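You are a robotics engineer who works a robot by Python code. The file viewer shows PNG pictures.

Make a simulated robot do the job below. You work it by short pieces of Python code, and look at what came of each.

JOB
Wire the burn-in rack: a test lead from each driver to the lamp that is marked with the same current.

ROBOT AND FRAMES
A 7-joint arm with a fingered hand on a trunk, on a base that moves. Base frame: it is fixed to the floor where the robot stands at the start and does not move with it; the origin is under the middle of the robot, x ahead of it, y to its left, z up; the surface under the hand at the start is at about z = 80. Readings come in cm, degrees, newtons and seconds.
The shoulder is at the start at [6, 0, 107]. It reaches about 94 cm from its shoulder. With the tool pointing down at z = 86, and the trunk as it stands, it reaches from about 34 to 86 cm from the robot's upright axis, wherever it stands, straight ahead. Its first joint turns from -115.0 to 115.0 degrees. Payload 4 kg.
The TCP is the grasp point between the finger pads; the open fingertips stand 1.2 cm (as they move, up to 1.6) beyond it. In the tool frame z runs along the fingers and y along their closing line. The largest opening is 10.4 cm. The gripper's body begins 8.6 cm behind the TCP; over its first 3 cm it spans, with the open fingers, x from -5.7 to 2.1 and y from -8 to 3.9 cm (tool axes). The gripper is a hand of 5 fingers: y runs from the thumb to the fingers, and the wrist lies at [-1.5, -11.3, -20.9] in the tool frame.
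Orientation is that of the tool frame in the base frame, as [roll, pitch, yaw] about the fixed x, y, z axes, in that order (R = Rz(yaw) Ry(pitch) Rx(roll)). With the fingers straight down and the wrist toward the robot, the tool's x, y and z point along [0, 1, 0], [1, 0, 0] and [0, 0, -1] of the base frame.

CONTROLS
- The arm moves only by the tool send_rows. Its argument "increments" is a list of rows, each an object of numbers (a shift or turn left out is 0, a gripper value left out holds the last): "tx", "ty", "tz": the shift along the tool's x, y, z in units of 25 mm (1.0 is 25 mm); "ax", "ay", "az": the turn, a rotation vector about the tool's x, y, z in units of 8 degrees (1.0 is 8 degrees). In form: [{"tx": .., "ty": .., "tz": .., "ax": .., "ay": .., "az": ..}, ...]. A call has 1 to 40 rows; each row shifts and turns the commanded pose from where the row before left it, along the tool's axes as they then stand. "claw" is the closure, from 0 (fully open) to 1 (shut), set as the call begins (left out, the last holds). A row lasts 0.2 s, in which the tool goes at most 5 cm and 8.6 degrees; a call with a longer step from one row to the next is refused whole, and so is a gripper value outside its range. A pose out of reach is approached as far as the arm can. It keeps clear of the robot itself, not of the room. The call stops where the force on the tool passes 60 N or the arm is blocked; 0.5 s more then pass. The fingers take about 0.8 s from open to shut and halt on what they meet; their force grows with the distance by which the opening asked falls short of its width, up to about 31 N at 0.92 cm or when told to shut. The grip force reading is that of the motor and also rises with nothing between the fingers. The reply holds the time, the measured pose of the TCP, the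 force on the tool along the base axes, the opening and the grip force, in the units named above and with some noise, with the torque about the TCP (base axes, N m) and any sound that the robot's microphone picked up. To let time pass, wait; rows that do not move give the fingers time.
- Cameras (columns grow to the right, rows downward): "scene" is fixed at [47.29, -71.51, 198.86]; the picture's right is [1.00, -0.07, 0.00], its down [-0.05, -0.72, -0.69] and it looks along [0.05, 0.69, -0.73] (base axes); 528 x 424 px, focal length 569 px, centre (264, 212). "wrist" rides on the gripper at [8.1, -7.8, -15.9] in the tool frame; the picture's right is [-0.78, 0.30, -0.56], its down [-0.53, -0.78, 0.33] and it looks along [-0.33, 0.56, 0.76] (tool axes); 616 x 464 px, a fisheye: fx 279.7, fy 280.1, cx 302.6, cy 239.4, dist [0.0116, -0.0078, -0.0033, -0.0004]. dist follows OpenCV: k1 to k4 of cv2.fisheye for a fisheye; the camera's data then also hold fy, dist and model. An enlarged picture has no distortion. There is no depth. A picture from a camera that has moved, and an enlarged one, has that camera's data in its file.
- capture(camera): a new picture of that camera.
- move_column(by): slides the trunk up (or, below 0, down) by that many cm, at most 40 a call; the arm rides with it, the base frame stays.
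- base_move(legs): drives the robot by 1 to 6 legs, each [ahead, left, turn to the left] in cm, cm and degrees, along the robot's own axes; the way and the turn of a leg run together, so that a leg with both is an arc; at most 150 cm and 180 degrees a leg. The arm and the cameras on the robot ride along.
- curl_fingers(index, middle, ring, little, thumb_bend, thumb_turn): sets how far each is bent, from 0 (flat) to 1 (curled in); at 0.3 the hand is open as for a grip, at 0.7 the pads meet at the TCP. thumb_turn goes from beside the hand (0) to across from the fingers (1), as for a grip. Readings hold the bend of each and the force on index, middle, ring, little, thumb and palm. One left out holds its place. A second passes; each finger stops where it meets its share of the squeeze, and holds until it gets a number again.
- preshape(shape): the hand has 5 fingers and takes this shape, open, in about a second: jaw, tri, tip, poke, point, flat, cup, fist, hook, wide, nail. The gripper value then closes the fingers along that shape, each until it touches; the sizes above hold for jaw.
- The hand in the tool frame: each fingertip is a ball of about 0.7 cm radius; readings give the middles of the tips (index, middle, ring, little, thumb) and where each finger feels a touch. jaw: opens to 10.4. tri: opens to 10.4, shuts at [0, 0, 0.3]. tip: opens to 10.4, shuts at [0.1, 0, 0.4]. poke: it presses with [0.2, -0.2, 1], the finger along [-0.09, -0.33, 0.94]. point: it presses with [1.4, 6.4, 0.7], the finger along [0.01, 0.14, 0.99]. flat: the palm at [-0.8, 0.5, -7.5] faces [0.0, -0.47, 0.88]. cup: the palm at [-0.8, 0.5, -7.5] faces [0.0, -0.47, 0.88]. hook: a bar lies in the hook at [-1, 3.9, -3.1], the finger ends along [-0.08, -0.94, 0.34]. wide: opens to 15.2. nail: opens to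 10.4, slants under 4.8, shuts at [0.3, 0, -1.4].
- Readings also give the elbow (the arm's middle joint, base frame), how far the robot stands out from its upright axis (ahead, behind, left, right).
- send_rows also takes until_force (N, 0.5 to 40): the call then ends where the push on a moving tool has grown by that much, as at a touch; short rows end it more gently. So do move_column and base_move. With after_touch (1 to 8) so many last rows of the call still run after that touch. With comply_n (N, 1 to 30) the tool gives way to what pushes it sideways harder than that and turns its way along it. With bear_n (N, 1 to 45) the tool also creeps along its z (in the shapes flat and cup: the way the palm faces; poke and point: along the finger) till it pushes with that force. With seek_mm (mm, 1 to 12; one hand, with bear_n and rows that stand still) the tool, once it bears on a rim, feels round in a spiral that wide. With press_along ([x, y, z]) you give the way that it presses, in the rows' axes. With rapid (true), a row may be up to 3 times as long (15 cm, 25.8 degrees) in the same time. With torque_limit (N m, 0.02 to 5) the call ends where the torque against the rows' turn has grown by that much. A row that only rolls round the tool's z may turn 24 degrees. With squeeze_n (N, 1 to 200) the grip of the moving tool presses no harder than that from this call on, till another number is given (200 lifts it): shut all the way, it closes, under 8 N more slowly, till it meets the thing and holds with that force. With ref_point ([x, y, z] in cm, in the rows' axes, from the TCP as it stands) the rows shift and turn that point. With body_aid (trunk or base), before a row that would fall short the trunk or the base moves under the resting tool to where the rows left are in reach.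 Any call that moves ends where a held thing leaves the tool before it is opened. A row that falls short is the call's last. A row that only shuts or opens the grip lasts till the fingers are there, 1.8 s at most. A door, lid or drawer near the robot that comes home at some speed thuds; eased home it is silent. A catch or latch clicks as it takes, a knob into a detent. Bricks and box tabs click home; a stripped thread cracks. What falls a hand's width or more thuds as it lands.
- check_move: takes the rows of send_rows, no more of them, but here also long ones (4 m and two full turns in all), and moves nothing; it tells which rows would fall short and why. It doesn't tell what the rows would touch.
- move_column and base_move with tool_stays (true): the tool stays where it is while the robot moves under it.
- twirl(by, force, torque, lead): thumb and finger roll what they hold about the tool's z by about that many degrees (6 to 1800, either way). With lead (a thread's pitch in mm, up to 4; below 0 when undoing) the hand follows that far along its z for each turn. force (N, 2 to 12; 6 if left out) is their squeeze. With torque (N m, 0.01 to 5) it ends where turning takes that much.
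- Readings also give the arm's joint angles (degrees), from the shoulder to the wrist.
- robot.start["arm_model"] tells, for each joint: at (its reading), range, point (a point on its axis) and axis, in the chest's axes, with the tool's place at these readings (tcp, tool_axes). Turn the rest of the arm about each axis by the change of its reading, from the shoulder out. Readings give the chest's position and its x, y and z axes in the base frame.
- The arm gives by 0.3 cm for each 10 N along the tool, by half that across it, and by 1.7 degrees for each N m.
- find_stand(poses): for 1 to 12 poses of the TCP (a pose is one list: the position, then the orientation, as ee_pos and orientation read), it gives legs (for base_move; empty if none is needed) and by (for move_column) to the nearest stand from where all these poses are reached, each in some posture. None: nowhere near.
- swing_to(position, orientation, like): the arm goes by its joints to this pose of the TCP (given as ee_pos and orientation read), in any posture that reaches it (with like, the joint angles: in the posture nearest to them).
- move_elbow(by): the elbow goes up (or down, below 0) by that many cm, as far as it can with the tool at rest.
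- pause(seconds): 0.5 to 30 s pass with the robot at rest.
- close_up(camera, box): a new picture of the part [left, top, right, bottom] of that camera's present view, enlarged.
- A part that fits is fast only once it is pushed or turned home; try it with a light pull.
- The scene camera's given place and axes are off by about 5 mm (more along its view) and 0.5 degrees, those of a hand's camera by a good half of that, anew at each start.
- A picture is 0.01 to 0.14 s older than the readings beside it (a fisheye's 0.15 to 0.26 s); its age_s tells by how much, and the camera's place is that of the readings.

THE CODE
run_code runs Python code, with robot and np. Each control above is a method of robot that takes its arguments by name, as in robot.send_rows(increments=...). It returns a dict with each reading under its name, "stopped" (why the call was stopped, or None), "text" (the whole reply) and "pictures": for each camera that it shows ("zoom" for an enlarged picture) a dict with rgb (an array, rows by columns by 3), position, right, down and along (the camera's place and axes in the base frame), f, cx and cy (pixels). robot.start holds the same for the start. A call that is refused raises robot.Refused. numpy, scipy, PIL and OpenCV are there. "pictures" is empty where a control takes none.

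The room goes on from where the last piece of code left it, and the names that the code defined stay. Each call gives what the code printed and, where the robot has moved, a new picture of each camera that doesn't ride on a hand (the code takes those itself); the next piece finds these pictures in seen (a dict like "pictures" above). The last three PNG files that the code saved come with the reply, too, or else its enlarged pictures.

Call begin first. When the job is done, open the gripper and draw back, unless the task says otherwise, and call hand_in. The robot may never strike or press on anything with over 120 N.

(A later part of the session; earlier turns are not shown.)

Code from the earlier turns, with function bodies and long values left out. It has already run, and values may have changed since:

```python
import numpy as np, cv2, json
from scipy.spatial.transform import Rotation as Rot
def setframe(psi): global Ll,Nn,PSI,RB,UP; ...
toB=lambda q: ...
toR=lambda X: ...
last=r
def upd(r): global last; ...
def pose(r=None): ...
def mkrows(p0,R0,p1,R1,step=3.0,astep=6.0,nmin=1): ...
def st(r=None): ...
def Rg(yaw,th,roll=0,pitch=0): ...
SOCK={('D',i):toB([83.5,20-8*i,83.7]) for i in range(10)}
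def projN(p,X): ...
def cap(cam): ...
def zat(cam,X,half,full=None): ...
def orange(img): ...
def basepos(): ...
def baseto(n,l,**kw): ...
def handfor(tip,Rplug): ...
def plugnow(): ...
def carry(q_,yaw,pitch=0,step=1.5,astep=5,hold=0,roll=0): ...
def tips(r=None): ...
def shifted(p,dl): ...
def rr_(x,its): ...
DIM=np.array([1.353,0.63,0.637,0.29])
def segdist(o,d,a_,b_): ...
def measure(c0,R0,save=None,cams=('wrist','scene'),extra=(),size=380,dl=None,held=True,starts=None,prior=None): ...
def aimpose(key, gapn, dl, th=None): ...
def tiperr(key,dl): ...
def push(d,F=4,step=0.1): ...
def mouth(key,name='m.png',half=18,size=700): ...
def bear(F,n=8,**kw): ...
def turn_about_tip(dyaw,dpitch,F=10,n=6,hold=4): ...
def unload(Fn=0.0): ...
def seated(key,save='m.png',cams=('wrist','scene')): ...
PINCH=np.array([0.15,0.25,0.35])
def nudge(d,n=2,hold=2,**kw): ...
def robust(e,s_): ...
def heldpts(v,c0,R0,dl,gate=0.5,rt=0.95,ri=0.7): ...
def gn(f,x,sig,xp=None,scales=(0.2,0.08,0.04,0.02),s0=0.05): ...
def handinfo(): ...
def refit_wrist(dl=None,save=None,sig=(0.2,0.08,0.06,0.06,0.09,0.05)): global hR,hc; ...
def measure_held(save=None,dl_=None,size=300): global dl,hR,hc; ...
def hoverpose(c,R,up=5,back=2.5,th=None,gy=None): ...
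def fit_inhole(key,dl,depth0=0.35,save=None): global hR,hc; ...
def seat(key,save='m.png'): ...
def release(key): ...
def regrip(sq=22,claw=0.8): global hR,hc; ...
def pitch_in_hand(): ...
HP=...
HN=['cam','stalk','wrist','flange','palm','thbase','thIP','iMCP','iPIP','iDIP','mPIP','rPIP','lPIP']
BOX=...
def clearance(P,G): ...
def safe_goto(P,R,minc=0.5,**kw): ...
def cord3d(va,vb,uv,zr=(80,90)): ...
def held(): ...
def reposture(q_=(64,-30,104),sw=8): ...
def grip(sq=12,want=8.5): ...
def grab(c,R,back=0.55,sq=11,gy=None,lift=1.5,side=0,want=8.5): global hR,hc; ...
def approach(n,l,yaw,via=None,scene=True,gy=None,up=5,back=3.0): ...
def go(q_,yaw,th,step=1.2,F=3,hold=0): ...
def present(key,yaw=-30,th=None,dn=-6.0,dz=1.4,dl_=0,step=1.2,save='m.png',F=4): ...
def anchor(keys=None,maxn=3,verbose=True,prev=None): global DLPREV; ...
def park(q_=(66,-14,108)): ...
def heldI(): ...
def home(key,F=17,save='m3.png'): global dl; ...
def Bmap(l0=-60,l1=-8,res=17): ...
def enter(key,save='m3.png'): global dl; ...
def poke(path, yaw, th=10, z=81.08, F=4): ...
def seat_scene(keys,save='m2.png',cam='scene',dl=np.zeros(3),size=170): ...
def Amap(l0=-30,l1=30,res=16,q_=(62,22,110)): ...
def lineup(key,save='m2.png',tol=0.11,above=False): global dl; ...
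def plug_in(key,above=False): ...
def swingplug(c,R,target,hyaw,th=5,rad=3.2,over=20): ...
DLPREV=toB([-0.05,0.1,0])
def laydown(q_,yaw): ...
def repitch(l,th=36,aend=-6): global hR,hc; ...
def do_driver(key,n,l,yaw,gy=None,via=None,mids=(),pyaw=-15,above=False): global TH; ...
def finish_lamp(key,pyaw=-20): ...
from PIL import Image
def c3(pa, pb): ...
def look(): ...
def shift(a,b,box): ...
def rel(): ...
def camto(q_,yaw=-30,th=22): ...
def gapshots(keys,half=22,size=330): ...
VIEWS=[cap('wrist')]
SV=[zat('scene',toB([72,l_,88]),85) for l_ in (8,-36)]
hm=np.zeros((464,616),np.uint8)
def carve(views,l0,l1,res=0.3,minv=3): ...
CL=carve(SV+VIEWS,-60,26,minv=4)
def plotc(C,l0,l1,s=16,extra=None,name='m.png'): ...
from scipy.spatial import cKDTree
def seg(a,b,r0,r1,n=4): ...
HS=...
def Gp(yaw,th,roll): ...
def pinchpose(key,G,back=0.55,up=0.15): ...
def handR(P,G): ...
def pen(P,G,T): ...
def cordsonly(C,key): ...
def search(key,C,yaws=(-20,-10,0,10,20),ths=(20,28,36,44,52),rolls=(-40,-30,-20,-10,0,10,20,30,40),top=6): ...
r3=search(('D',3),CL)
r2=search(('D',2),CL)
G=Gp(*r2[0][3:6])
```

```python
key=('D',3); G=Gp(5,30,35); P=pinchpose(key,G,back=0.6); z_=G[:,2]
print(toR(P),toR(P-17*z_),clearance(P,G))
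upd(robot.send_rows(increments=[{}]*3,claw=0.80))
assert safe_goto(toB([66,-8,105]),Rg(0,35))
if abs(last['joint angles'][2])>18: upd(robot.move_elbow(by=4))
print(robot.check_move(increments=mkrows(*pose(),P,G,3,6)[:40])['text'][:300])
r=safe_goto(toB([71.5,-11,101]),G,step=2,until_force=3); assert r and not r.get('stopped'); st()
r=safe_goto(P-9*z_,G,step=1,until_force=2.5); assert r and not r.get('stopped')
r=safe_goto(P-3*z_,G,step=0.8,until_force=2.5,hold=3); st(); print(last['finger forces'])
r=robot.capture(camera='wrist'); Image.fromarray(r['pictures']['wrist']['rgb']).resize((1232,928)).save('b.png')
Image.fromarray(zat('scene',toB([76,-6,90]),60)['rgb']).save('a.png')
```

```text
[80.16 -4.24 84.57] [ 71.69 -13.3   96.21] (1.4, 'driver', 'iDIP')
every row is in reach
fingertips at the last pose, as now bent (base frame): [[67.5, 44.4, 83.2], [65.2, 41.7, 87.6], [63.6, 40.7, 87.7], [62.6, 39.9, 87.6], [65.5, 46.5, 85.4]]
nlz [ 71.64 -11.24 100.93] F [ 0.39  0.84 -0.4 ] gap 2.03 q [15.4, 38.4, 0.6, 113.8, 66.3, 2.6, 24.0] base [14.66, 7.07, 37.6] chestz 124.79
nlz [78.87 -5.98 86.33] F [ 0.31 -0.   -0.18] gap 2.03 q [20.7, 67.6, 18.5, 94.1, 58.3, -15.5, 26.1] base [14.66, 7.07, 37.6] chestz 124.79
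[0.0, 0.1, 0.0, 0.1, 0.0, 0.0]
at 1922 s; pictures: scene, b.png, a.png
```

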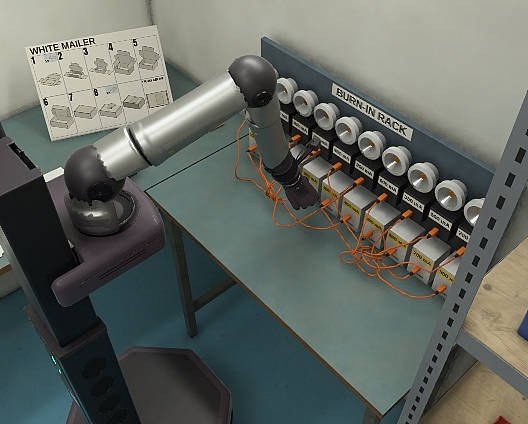

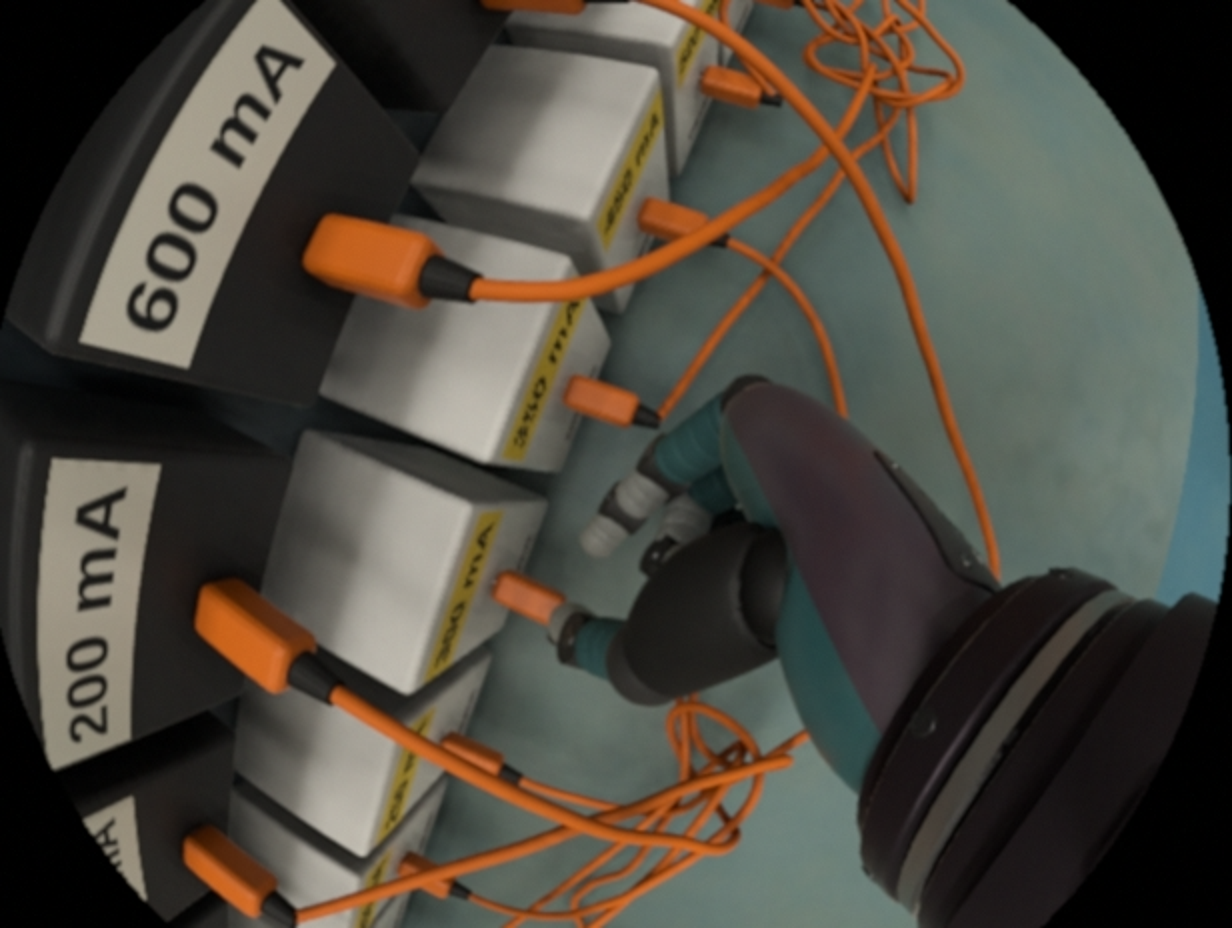

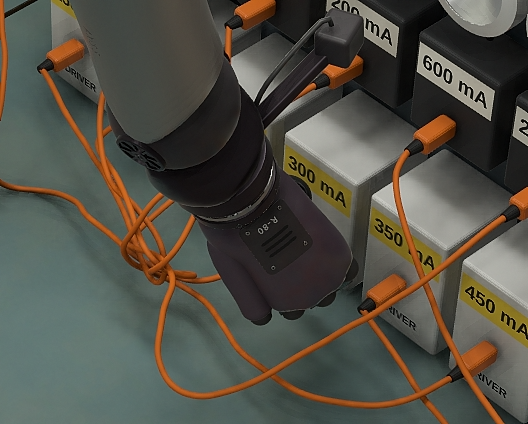

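```python
def presshome(key,P,G,F=14,sq=13):
    r=safe_goto(P,G,step=0.4,until_force=2.5,hold=3); st(); print(last['finger forces'])
    if r is None or r.get('stopped'): return False
    ims=[zat('wrist',SOCK[key]-1.3*Nn,34)['rgb']]
    r=upd(robot.send_rows(increments=[{}]*5,claw=1.0,squeeze_n=sq)); print('ff',r['finger forces'],toR(r['mean force']),r['finger_gap'])
    ims.append(zat('wrist',SOCK[key]-1.3*Nn,34)['rgb'])
    if held():
        p,G_=pose(); r=upd(robot.send_rows(increments=[{}]*9,bear_n=F,press_along=[float(x) for x in G_.T@Nn])); print('moved',toR(pose()[0]-p),'F',toR(r['ft_force']),r['finger forces'])
        ims.append(zat('wrist',SOCK[key]-1.3*Nn,34)['rgb'])
    Image.fromarray(np.hstack([np.array(Image.fromarray(i).resize((450,450))) for i in ims])).save('m2.png'); return held()
def letgo(G,claw=0.80):
    for k in range(3):
        F=toR(last['ft_force'])
        if F[0]>-4: break
        nudge(toB([(F[0]+2)*0.033,0,0]),hold=2)
    print('eased',toR(last['ft_force'])); upd(robot.send_rows(increments=[{}]*4,claw=claw))
    Image.fromarray(zat('wrist',SOCK[key]-1.3*Nn,34)['rgb']).save('m3.png')
ok=presshome(key,P,G); print(ok)
```

```text
nlz [80.06 -4.26 84.81] F [0.06 0.14 0.22] gap 2.03 q [18.1, 70.7, 18.5, 90.5, 59.3, -16.2, 26.3] base [14.66, 7.07, 37.6] chestz 124.79
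[0.1, 0.0, 0.1, 0.0, 0.1, 0.1]
ff [10.4, 0.0, 0.0, 0.0, 10.1, 0.0] [-0.02 -0.26  0.24] 1.06
moved [ 0.66 -0.11 -0.26] F [-11.89  -1.24   0.6 ] [12.7, 0.0, 0.0, 0.0, 11.6, 0.0]
True
at 1928 s; pictures: scene, m2.png
```

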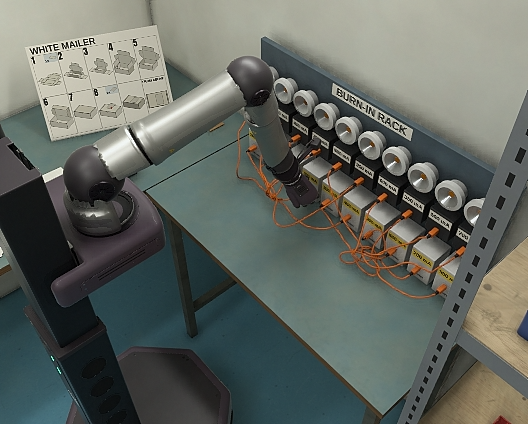

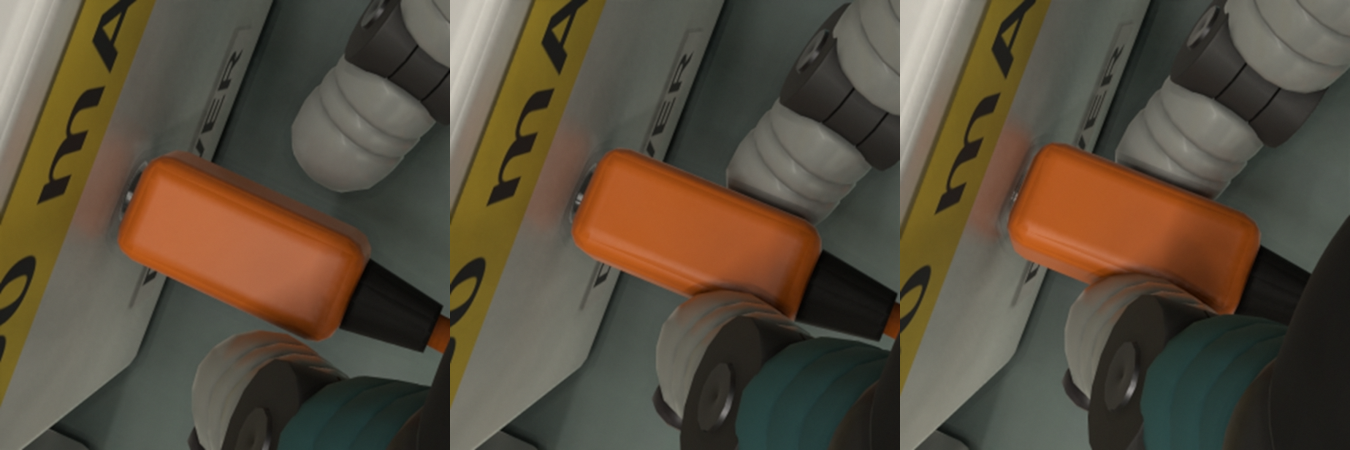

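```python
p,G_=pose(); r=upd(robot.send_rows(increments=[{}]*4,bear_n=15,press_along=[float(x) for x in G_.T@Nn])); print('moved',toR(pose()[0]-p),'F',toR(r['ft_force']),r['finger forces'])
letgo(G)
r=safe_goto(P-3*z_,G,step=0.6,until_force=2.5); assert r and not r.get('stopped')
r=safe_goto(P-9*z_,G,step=1,until_force=2.5); assert r and not r.get('stopped')
r=safe_goto(toB([71.5,-11,101]),G,step=1.5,until_force=3); assert r and not r.get('stopped')
assert safe_goto(toB([69,-4,104]),Rg(0,32),hold=1); st()
```

```text
moved [0.12 0.1  0.  ] F [-12.19  -1.64  -0.4 ] [12.0, 0.0, 0.0, 0.0, 11.0, 0.0]
eased [-3.56 -0.55 -0.8 ]
nlz [ 69.28  -3.95 104.22] F [-0.03  0.78  0.2 ] gap 2.04 q [-26.2, 37.5, -11.7, 117.5, 101.4, -38.3, 8.9] base [14.66, 7.07, 37.6] chestz 124.81
at 1945 s; pictures: scene, m3.png
```

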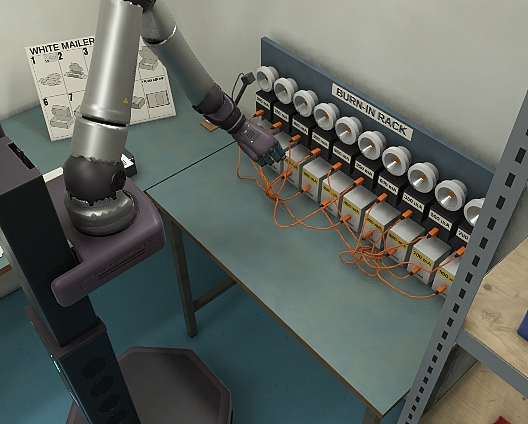

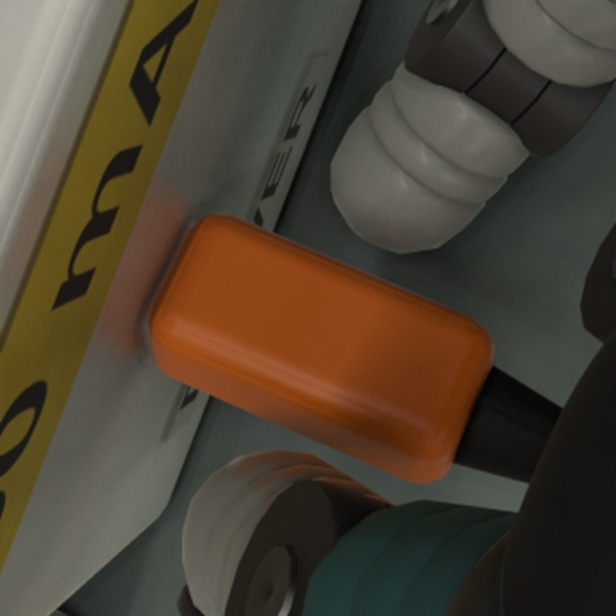

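```python
key=('D',2); G=Gp(3,25,3); P=pinchpose(key,G,back=0.75); z_=G[:,2]
print(toR(P),toR(P-18*z_),clearance(P,G))
assert safe_goto(P-19*z_,G,step=2)
if abs(last['joint angles'][2])>18: upd(robot.move_elbow(by=4))
r=safe_goto(P-9*z_,G,step=1,until_force=2.5,hold=2); assert r and not r.get('stopped')
a=cap('wrist')['rgb']
r=safe_goto(P-3*z_,G,step=0.6,until_force=2.5,hold=3); st(); print(last['finger forces'],toR(last['mean force']))
Image.fromarray(np.hstack([a,cap('wrist')['rgb']])).resize((1848,696)).save('b.png')
Image.fromarray(zat('scene',toB([76,3,90]),60)['rgb']).save('a.png')
```

```text
[80.04  4.   84.56] [ 72.44   2.74 100.83] (1.5, 'driver', 'iDIP')
nlz [78.81  3.9  87.18] F [ 0.3  -0.3  -0.08] gap 2.04 q [-22.6, 69.2, -4.0, 83.7, 111.4, -39.4, -2.4] base [14.66, 7.07, 37.6] chestz 124.88
[0.0, 0.0, 0.1, 0.1, 0.1, 0.1] [ 0.3  -0.3  -0.08]
at 1954 s; pictures: scene, b.png, a.png
```

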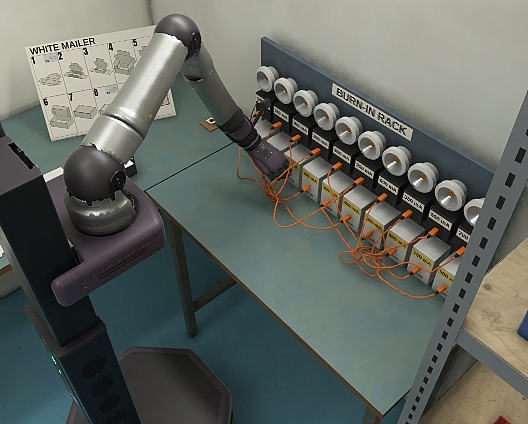

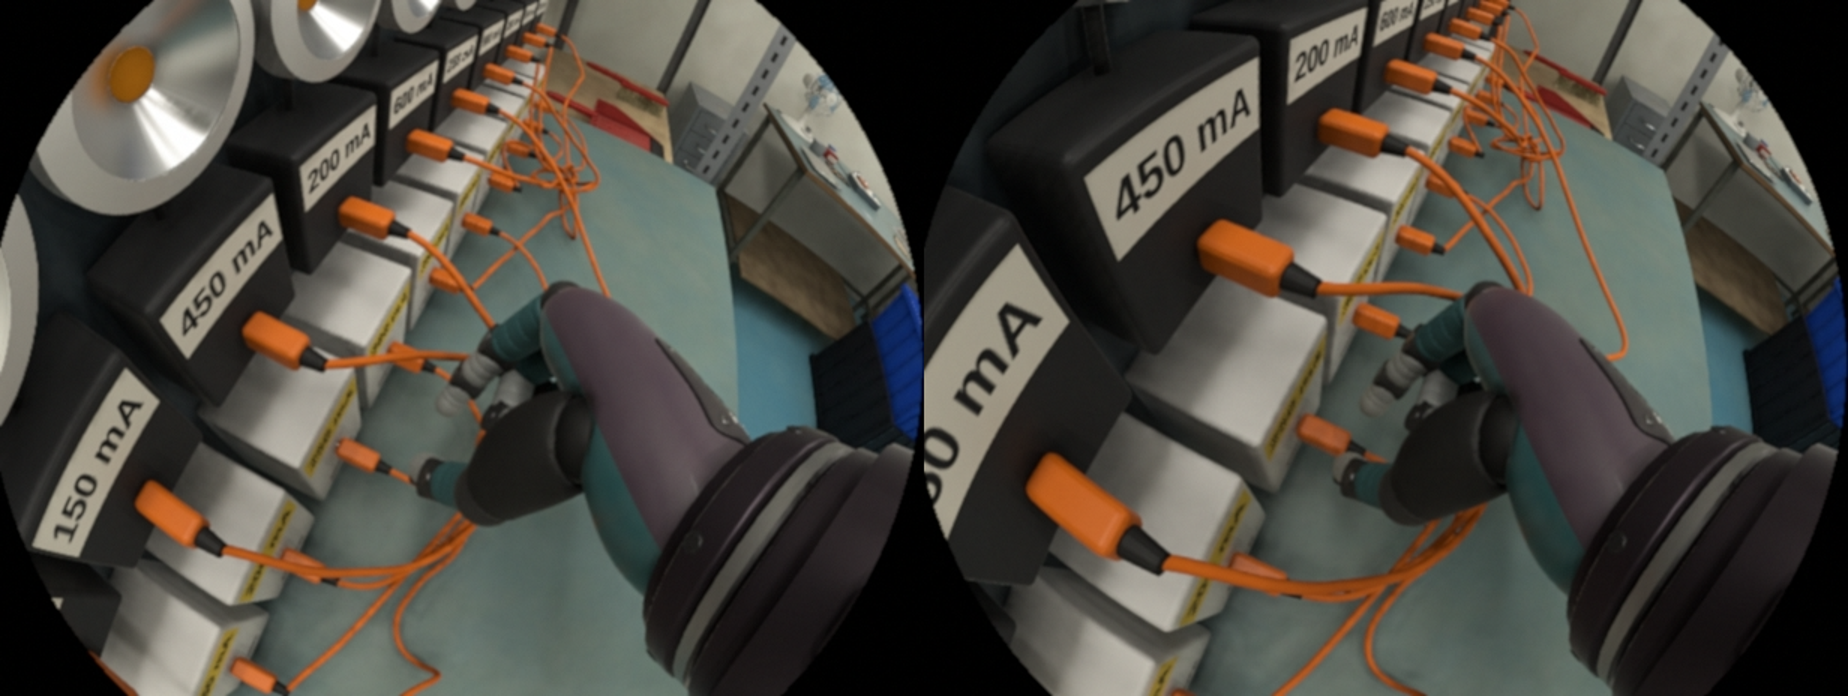

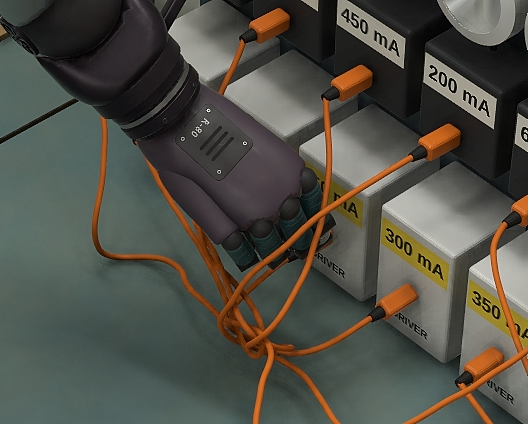

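```python
ok=presshome(key,P,G,F=15); print(ok)
```

```text
nlz [80.13  3.96 84.59] F [ 0.13 -0.08 -0.27] gap 2.04 q [-22.6, 74.0, -4.8, 78.6, 112.6, -38.8, -3.3] base [14.66, 7.07, 37.6] chestz 124.96
[0.1, 0.1, 0.0, 0.1, 0.0, 0.1]
ff [12.4, 0.0, 0.1, 0.0, 12.1, 0.0] [-0.48  0.26  0.14] 0.78
moved [ 0.23 -0.08 -0.01] F [-14.44  -0.3    1.5 ] [12.4, 0.0, 0.1, 0.0, 13.2, 0.1]
True
at 1961 s; pictures: scene, m2.png
```

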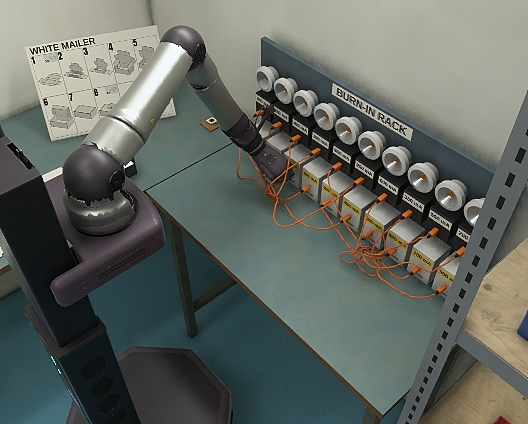

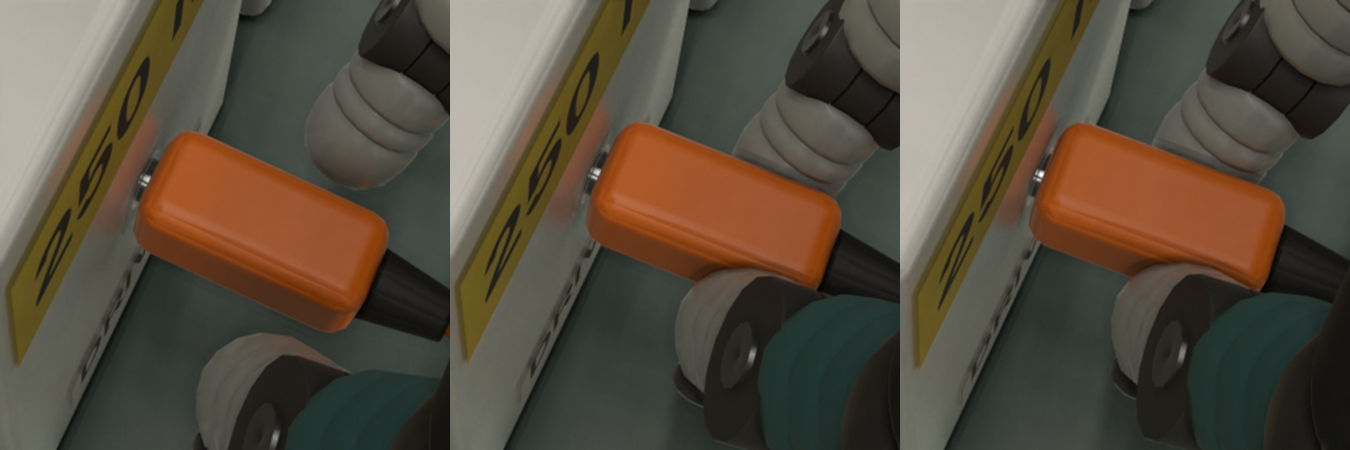

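```python
def wigglepush(key,F=18,a=2.0):
    p,G_=pose(); tip=SOCK[key]+0.4*Nn; rows=[]; p0,G0=p,G_
    for dy,dp in ((a,0),(0,a),(-a,0),(0,-a),(0,0)):
        Q=Rot.from_rotvec(np.radians(dy)*UP+np.radians(dp)*Ll).as_matrix(); p1=tip+Q@(p-tip); G1=Q@G_; rows+=mkrows(p0,G0,p1,G1,nmin=2); p0,G0=p1,G1
    r=upd(robot.send_rows(increments=rows+[{}]*3,bear_n=F,press_along=[float(x) for x in G_.T@Nn])); print('moved',toR(pose()[0]-p),'F',toR(r['ft_force']),r['finger forces'])
    Image.fromarray(zat('wrist',SOCK[key]-1.3*Nn,34)['rgb']).save('m2.png')
wigglepush(key,18)
```

```text
moved [0.66 0.2  0.01] F [-15.11   1.46   1.1 ] [12.4, 0.0, 0.0, 0.1, 13.9, 0.0]
at 1964 s; pictures: scene, m2.png
```

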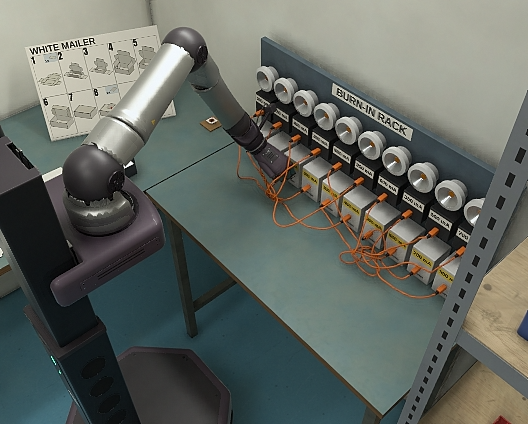

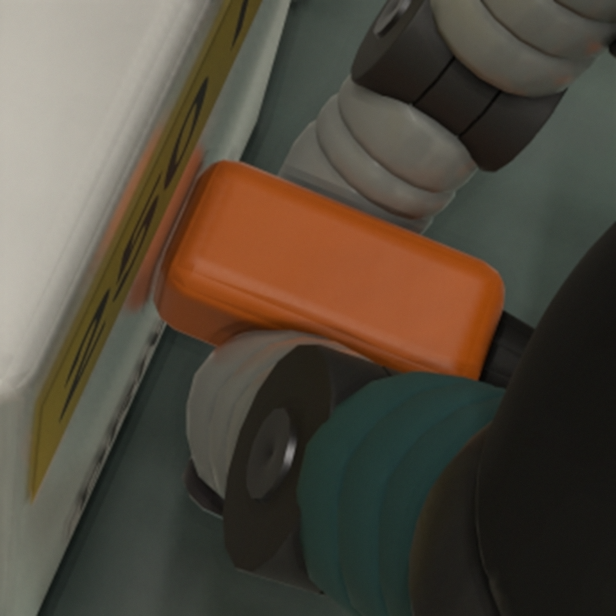

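```python
letgo(G)
r=safe_goto(P-0.5*z_,G,step=0.4,until_force=3,minc=0.0); assert r and not r.get('stopped')
r=safe_goto(P-4*z_,G,step=0.6,until_force=2.5); assert r and not r.get('stopped')
r=safe_goto(P-19*z_,G,step=1,until_force=2.5,hold=1); assert r and not r.get('stopped')
st()
camto((81.5,15.5,118.5))
o=gapshots([('D',0),('D',1),('D',2),('D',3),('D',4),('D',5)])
camto((81.5,8,118.5)); o2=gapshots([('D',3),('D',5),('D',6)])
Image.fromarray(np.vstack([np.hstack(o[:3]),np.hstack(o[3:]),np.hstack(o2)])).save('a.png')
```

```text
eased [-3.49 -0.61 -0.7 ]
nlz [ 71.93   2.65 101.62] F [-0.1  0.2 -0.6] gap 1.94 q [-23.4, 42.9, -2.5, 106.3, 113.8, -42.5, -6.4] base [14.66, 7.07, 37.6] chestz 124.98
tcp [ 76.25   9.52 100.72]
tcp [ 76.25   2.02 100.72]
at 1986 s; pictures: scene, m3.png, a.png
```

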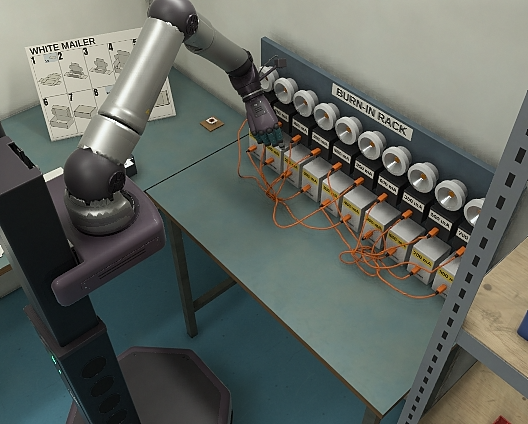

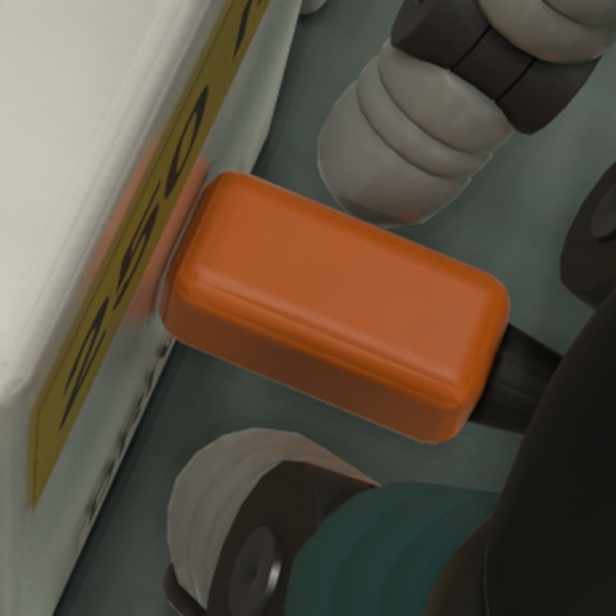

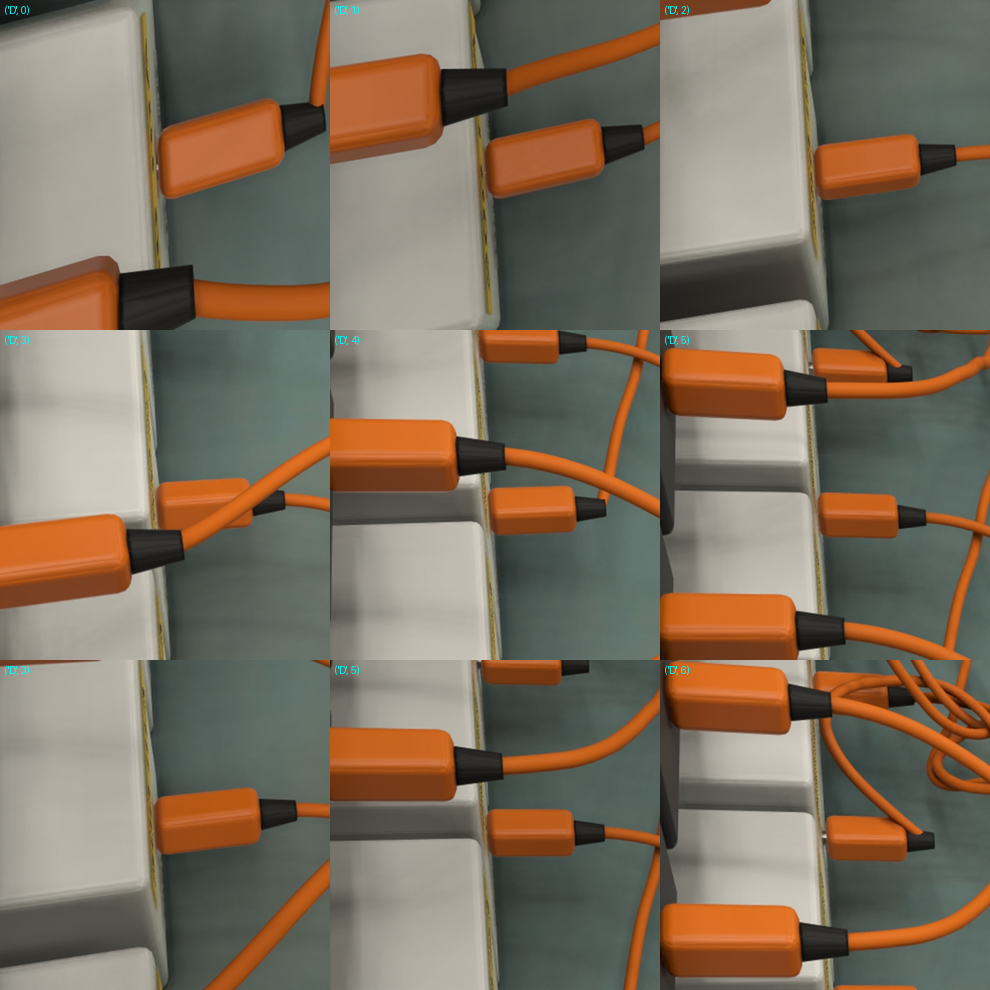

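```python
assert safe_goto(toB([68,0,106]),Rg(0,36))
park((60,0,110)); print(basepos(),last['stands out'])
```

```text
nlz [ 59.59  -0.48 109.85] F [-0.96 -0.22  0.7 ] gap 1.94 q [-37.4, 22.2, -7.5, 134.3, 102.3, -49.0, 21.4] base [14.66, 7.07, 37.6] chestz 124.99
(array([15.94, -3.27]), 37.6) [45.0, 27.6, 27.6, 27.6]
at 1989 s; pictures: scene
```

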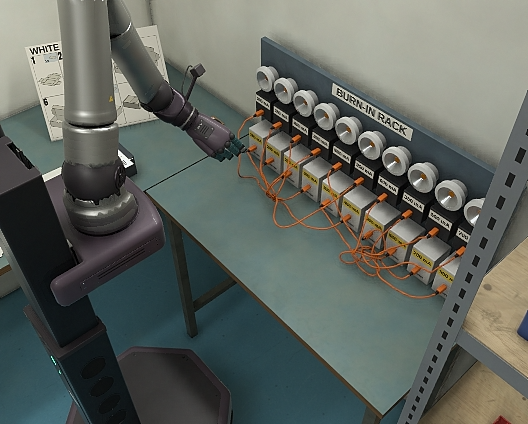

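```python
r=baseto(16,-32); print(r.get('stopped'),basepos()); upd(robot.move_column(by=5)); st()
VIEWS2=[]
for q_,yaw,th in (((60,-26,103),0,50),((70,-28,103),-15,32),((60,-38,102),25,48),((70,-42,103),0,32),((62,-47,103),40,42)):
    assert safe_goto(toB(q_),Rg(yaw,th),hold=3); VIEWS2.append(cap('wrist'))
    if abs(last['joint angles'][2])>20: upd(robot.move_elbow(by=4))
    st()
assert safe_goto(toB([68,-36,104]),Rg(-10,30))
camto((81.5,-30,118.5)); VIEWS2.append(cap('wrist'))
o=gapshots([('D',6),('D',7),('D',8),('D',9)],size=400)
Image.fromarray(np.hstack(o)).save('b.png')
Image.fromarray(np.vstack([np.hstack([v['rgb'] for v in VIEWS2[i:i+3]]) for i in (0,3)])).save('a.png')
```

```text
None (array([ 16.39, -31.01]), 37.7)
nlz [ 59.65 -28.58 114.7 ] F [-0.24  0.18  0.1 ] gap 1.94 q [-37.7, 22.3, -7.7, 134.6, 101.9, -48.7, 22.2] base [31.87, -14.77, 37.7] chestz 129.9
nlz [ 60.19 -25.85 103.01] F [ 0.15  0.3  -0.17] gap 1.94 q [-44.5, 54.9, -6.3, 128.5, 83.0, -54.2, 67.9] base [31.87, -14.76, 37.7] chestz 129.95
nlz [ 69.74 -28.04 103.29] F [ 0.29  0.38 -0.07] gap 1.94 q [-24.5, 51.2, -0.9, 103.7, 115.1, -52.9, 14.1] base [31.87, -14.76, 37.7] chestz 130.06
nlz [ 59.95 -37.97 101.99] F [0.12 0.15 0.64] gap 1.93 q [-11.2, 63.4, -18.2, 140.2, 10.7, -74.7, 84.9] base [31.87, -14.76, 37.7] chestz 130.01
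nlz [ 70.26 -42.03 102.94] F [-0.04  0.28 -0.4 ] gap 1.93 q [-19.6, 50.5, -22.1, 116.3, 72.0, -25.8, 34.5] base [31.87, -14.76, 37.7] chestz 130.03
nlz [ 61.99 -47.13 103.07] F [ 0.01  0.33 -0.18] gap 1.93 q [26.0, 50.8, -13.1, 130.1, -31.5, -58.5, 66.9] base [31.87, -14.76, 37.7] chestz 129.95
tcp [ 76.25 -35.98 100.72]
at 2011 s; pictures: scene, b.png, a.png
```

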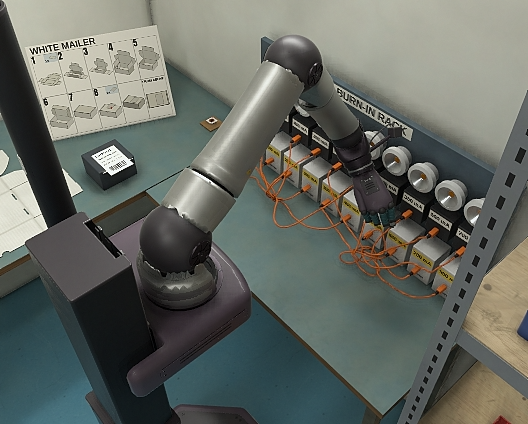

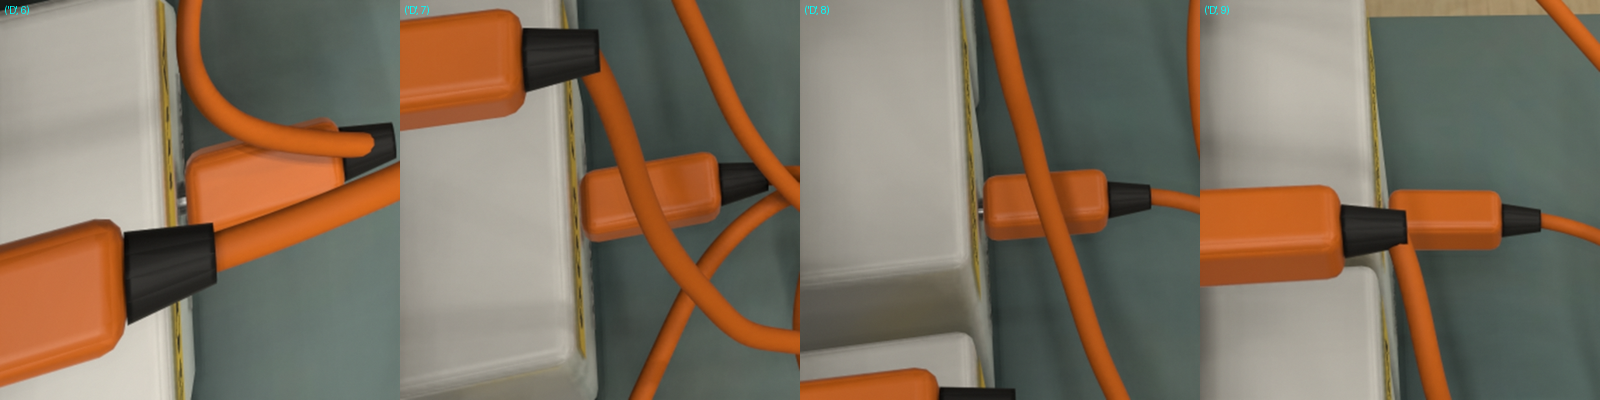

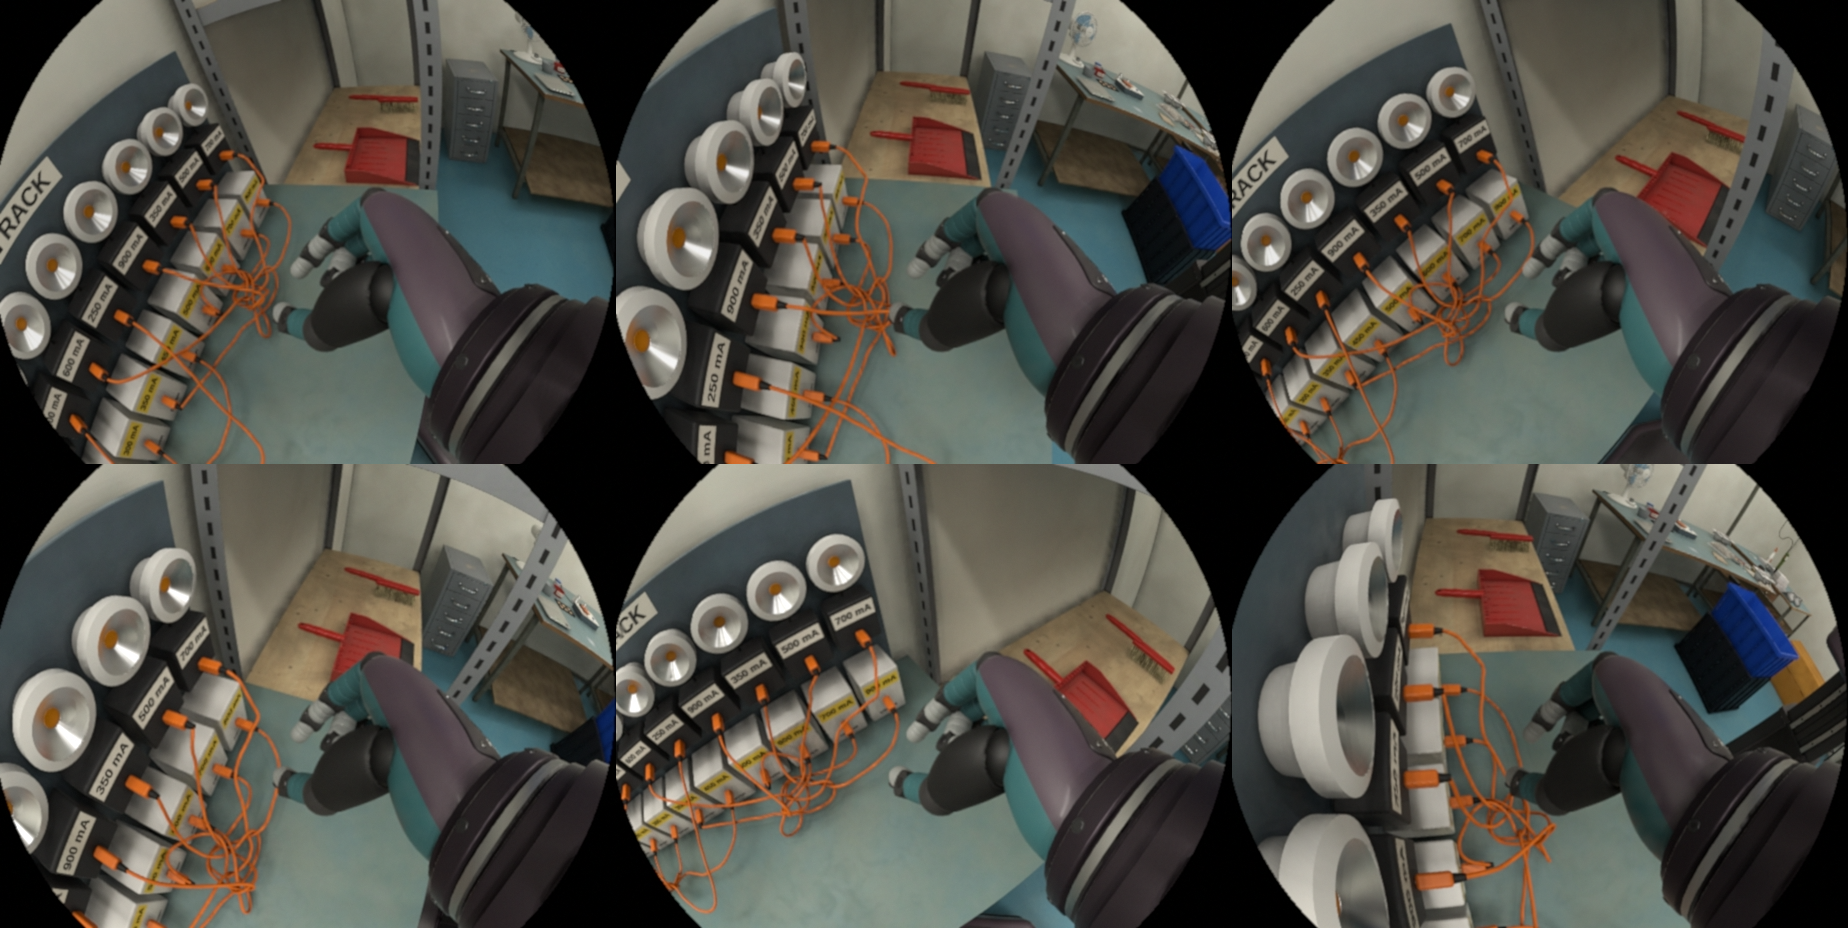

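```python
def carve2(views,l0,l1,res=0.3,minv=4,maxmiss=0,tol=0.22):
    g=np.stack(np.meshgrid(np.arange(60,85.5,res),np.arange(l0,l1,res),np.arange(80.1,98.5,res),indexing='ij'),-1).reshape(-1,3)
    g=g[~((g[:,0]>82.4)&(g[:,2]<93))]
    X=g@RB.T; cnt=np.zeros(len(g),int); miss=np.zeros(len(g),int); idx=np.arange(len(g))
    for v in views:
        m=orange(v['rgb'])>0.55; dt=cv2.distanceTransform((~m).astype(np.uint8),cv2.DIST_L2,3); H_,W_=m.shape
        q=projN(v,X[idx]); dist=np.linalg.norm(X[idx]-v['position'],axis=1)
        ok=(q[:,0]>2)&(q[:,0]<W_-3)&(q[:,1]>2)&(q[:,1]<H_-3)&((X[idx]-v['position'])@v['along']>0)
        u=np.clip(q.round().astype(int),0,[W_-1,H_-1])
        if v.get('model')=='fisheye': ok&=(hm[u[:,1],u[:,0]]==0)&(np.hypot(q[:,0]-v['cx'],q[:,1]-v['cy'])<295)
        hit=dt[u[:,1],u[:,0]]<=0.5+tol*v['f']/dist
        cnt[idx[ok&hit]]+=1; miss[idx[ok&~hit]]+=1; idx=idx[miss[idx]<=maxmiss]
    return g[(miss<=maxmiss)&(cnt>=minv)]
CR=carve2(VIEWS2,-60,-8,minv=5,tol=0.15); print(CR.shape)
plotc(CR,-60,-8,s=22)
for k in (6,8,9):
    print(k); globals()['r%d'%k]=search(('D',k),CR,rolls=(-50,-40,-30,-20,-10,0,10,20,30,40,50),top=5)
```

```text
(9286, 3)
6
(np.float64(7.0), np.float64(3.86), np.float64(4.68), -20, 44, -20, (1.1, 'driver', 'thIP'))
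(np.float64(8.95), np.float64(5.72), np.float64(4.87), -20, 44, -30, (1.1, 'driver', 'thIP'))
(np.float64(9.23), np.float64(5.86), np.float64(5.15), -20, 36, -20, (0.8, 'driver', 'thIP'))
(np.float64(9.25), np.float64(6.33), np.float64(4.24), -20, 36, -30, (0.8, 'driver', 'thIP'))
(np.float64(9.58), np.float64(7.44), np.float64(3.89), -10, 44, -30, (1.8, 'driver', 'thIP'))
8
(np.float64(1.12), np.float64(0.28), np.float64(1.29), -10, 36, 20, (1.5, 'driver', 'thIP'))
(np.float64(1.63), np.float64(0.55), np.float64(0.57), -20, 36, 20, (0.8, 'driver', 'thIP'))
(np.float64(1.9), np.float64(0.98), np.float64(1.43), -10, 44, 20, (1.8, 'driver', 'thIP'))
(np.float64(2.0), np.float64(1.17), np.float64(1.65), 0, 36, 10, (1.4, 'driver', 'iDIP'))
(np.float64(2.03), np.float64(1.22), np.float64(1.62), 0, 44, 0, (1.6, 'driver', 'iDIP'))
9
(np.float64(0.0), np.float64(0.0), np.float64(0.0), 0, 44, -20, (1.6, 'driver', 'iDIP'))
(np.float64(0.0), np.float64(0.0), np.float64(0.0), 0, 44, -10, (1.6, 'driver', 'iDIP'))
(np.float64(0.0), np.float64(0.0), np.float64(0.0), 0, 52, -10, (1.8, 'driver', 'iDIP'))
(np.float64(0.0), np.float64(0.0), np.float64(0.0), 0, 52, 0, (1.8, 'driver', 'iDIP'))
(np.float64(0.03), np.float64(0.01), np.float64(0.04), 0, 52, 10, (1.8, 'driver', 'iDIP'))
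at 2011 s; pictures: m.png
```

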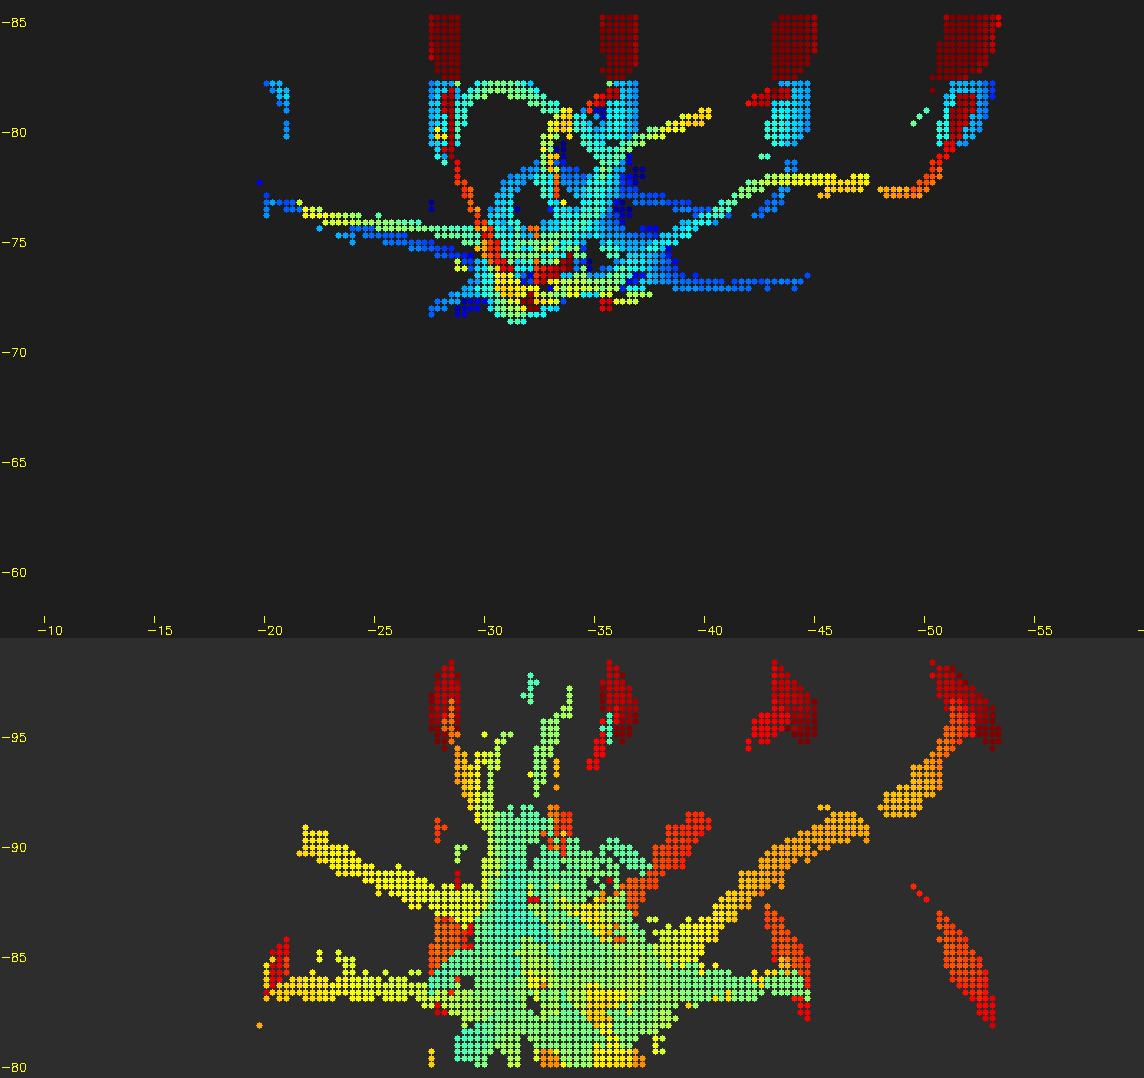

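```python
def reachin(key,G,back=0.75,out=15,stop=3,pre=None):
    P=pinchpose(key,G,back=back); z_=G[:,2]; print(toR(P),toR(P-out*z_),clearance(P,G))
    p=toR(pose()[0])
    if p[0]>72: assert safe_goto(toB([68,p[1],max(p[2],104)]),Rg(0,36))
    hi=toR(P-out*z_); hi[2]=max(hi[2]+3,102); hi[0]=min(hi[0],70)
    assert safe_goto(toB(hi),G,step=2)
    if abs(last['joint angles'][2])>18: upd(robot.move_elbow(by=4))
    r=safe_goto(P-out*z_,G,step=1.5,until_force=2.5); assert r and not r.get('stopped')
    r=safe_goto(P-8*z_,G,step=1,until_force=2.5,hold=2); assert r and not r.get('stopped')
    a=cap('wrist')['rgb']
    r=safe_goto(P-stop*z_,G,step=0.6,until_force=2.5,hold=3); st(); print(last['finger forces'],toR(last['mean force']))
    Image.fromarray(np.hstack([a,cap('wrist')['rgb']])).resize((1848,696)).save('b.png'); return P,z_
def drawout(P,G,out=15):
    z_=G[:,2]
    r=safe_goto(P-0.5*z_,G,step=0.4,until_force=3,minc=0.0); assert r and not r.get('stopped')
    r=safe_goto(P-5*z_,G,step=0.6,until_force=2.5); assert r and not r.get('stopped')
    r=safe_goto(P-out*z_,G,step=1,until_force=2.5,hold=1); assert r and not r.get('stopped')
    st()
key=('D',9); G=Gp(0,42,0); P,z_=reachin(key,G)
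```

```text
[ 79.99 -51.9   84.45] [ 69.95 -51.9   95.6 ] (2.1, 'driver', 'iDIP')
nlz [ 78.13 -51.82  86.61] F [-0.03 -0.03 -0.18] gap 1.93 q [4.3, 81.8, -10.4, 87.1, 44.4, -38.6, 55.8] base [31.87, -14.76, 37.7] chestz 130.06
[0.1, 0.0, 0.0, 0.1, 0.0, 0.1] [-0.03 -0.03 -0.18]
at 2026 s; pictures: scene, b.png
```

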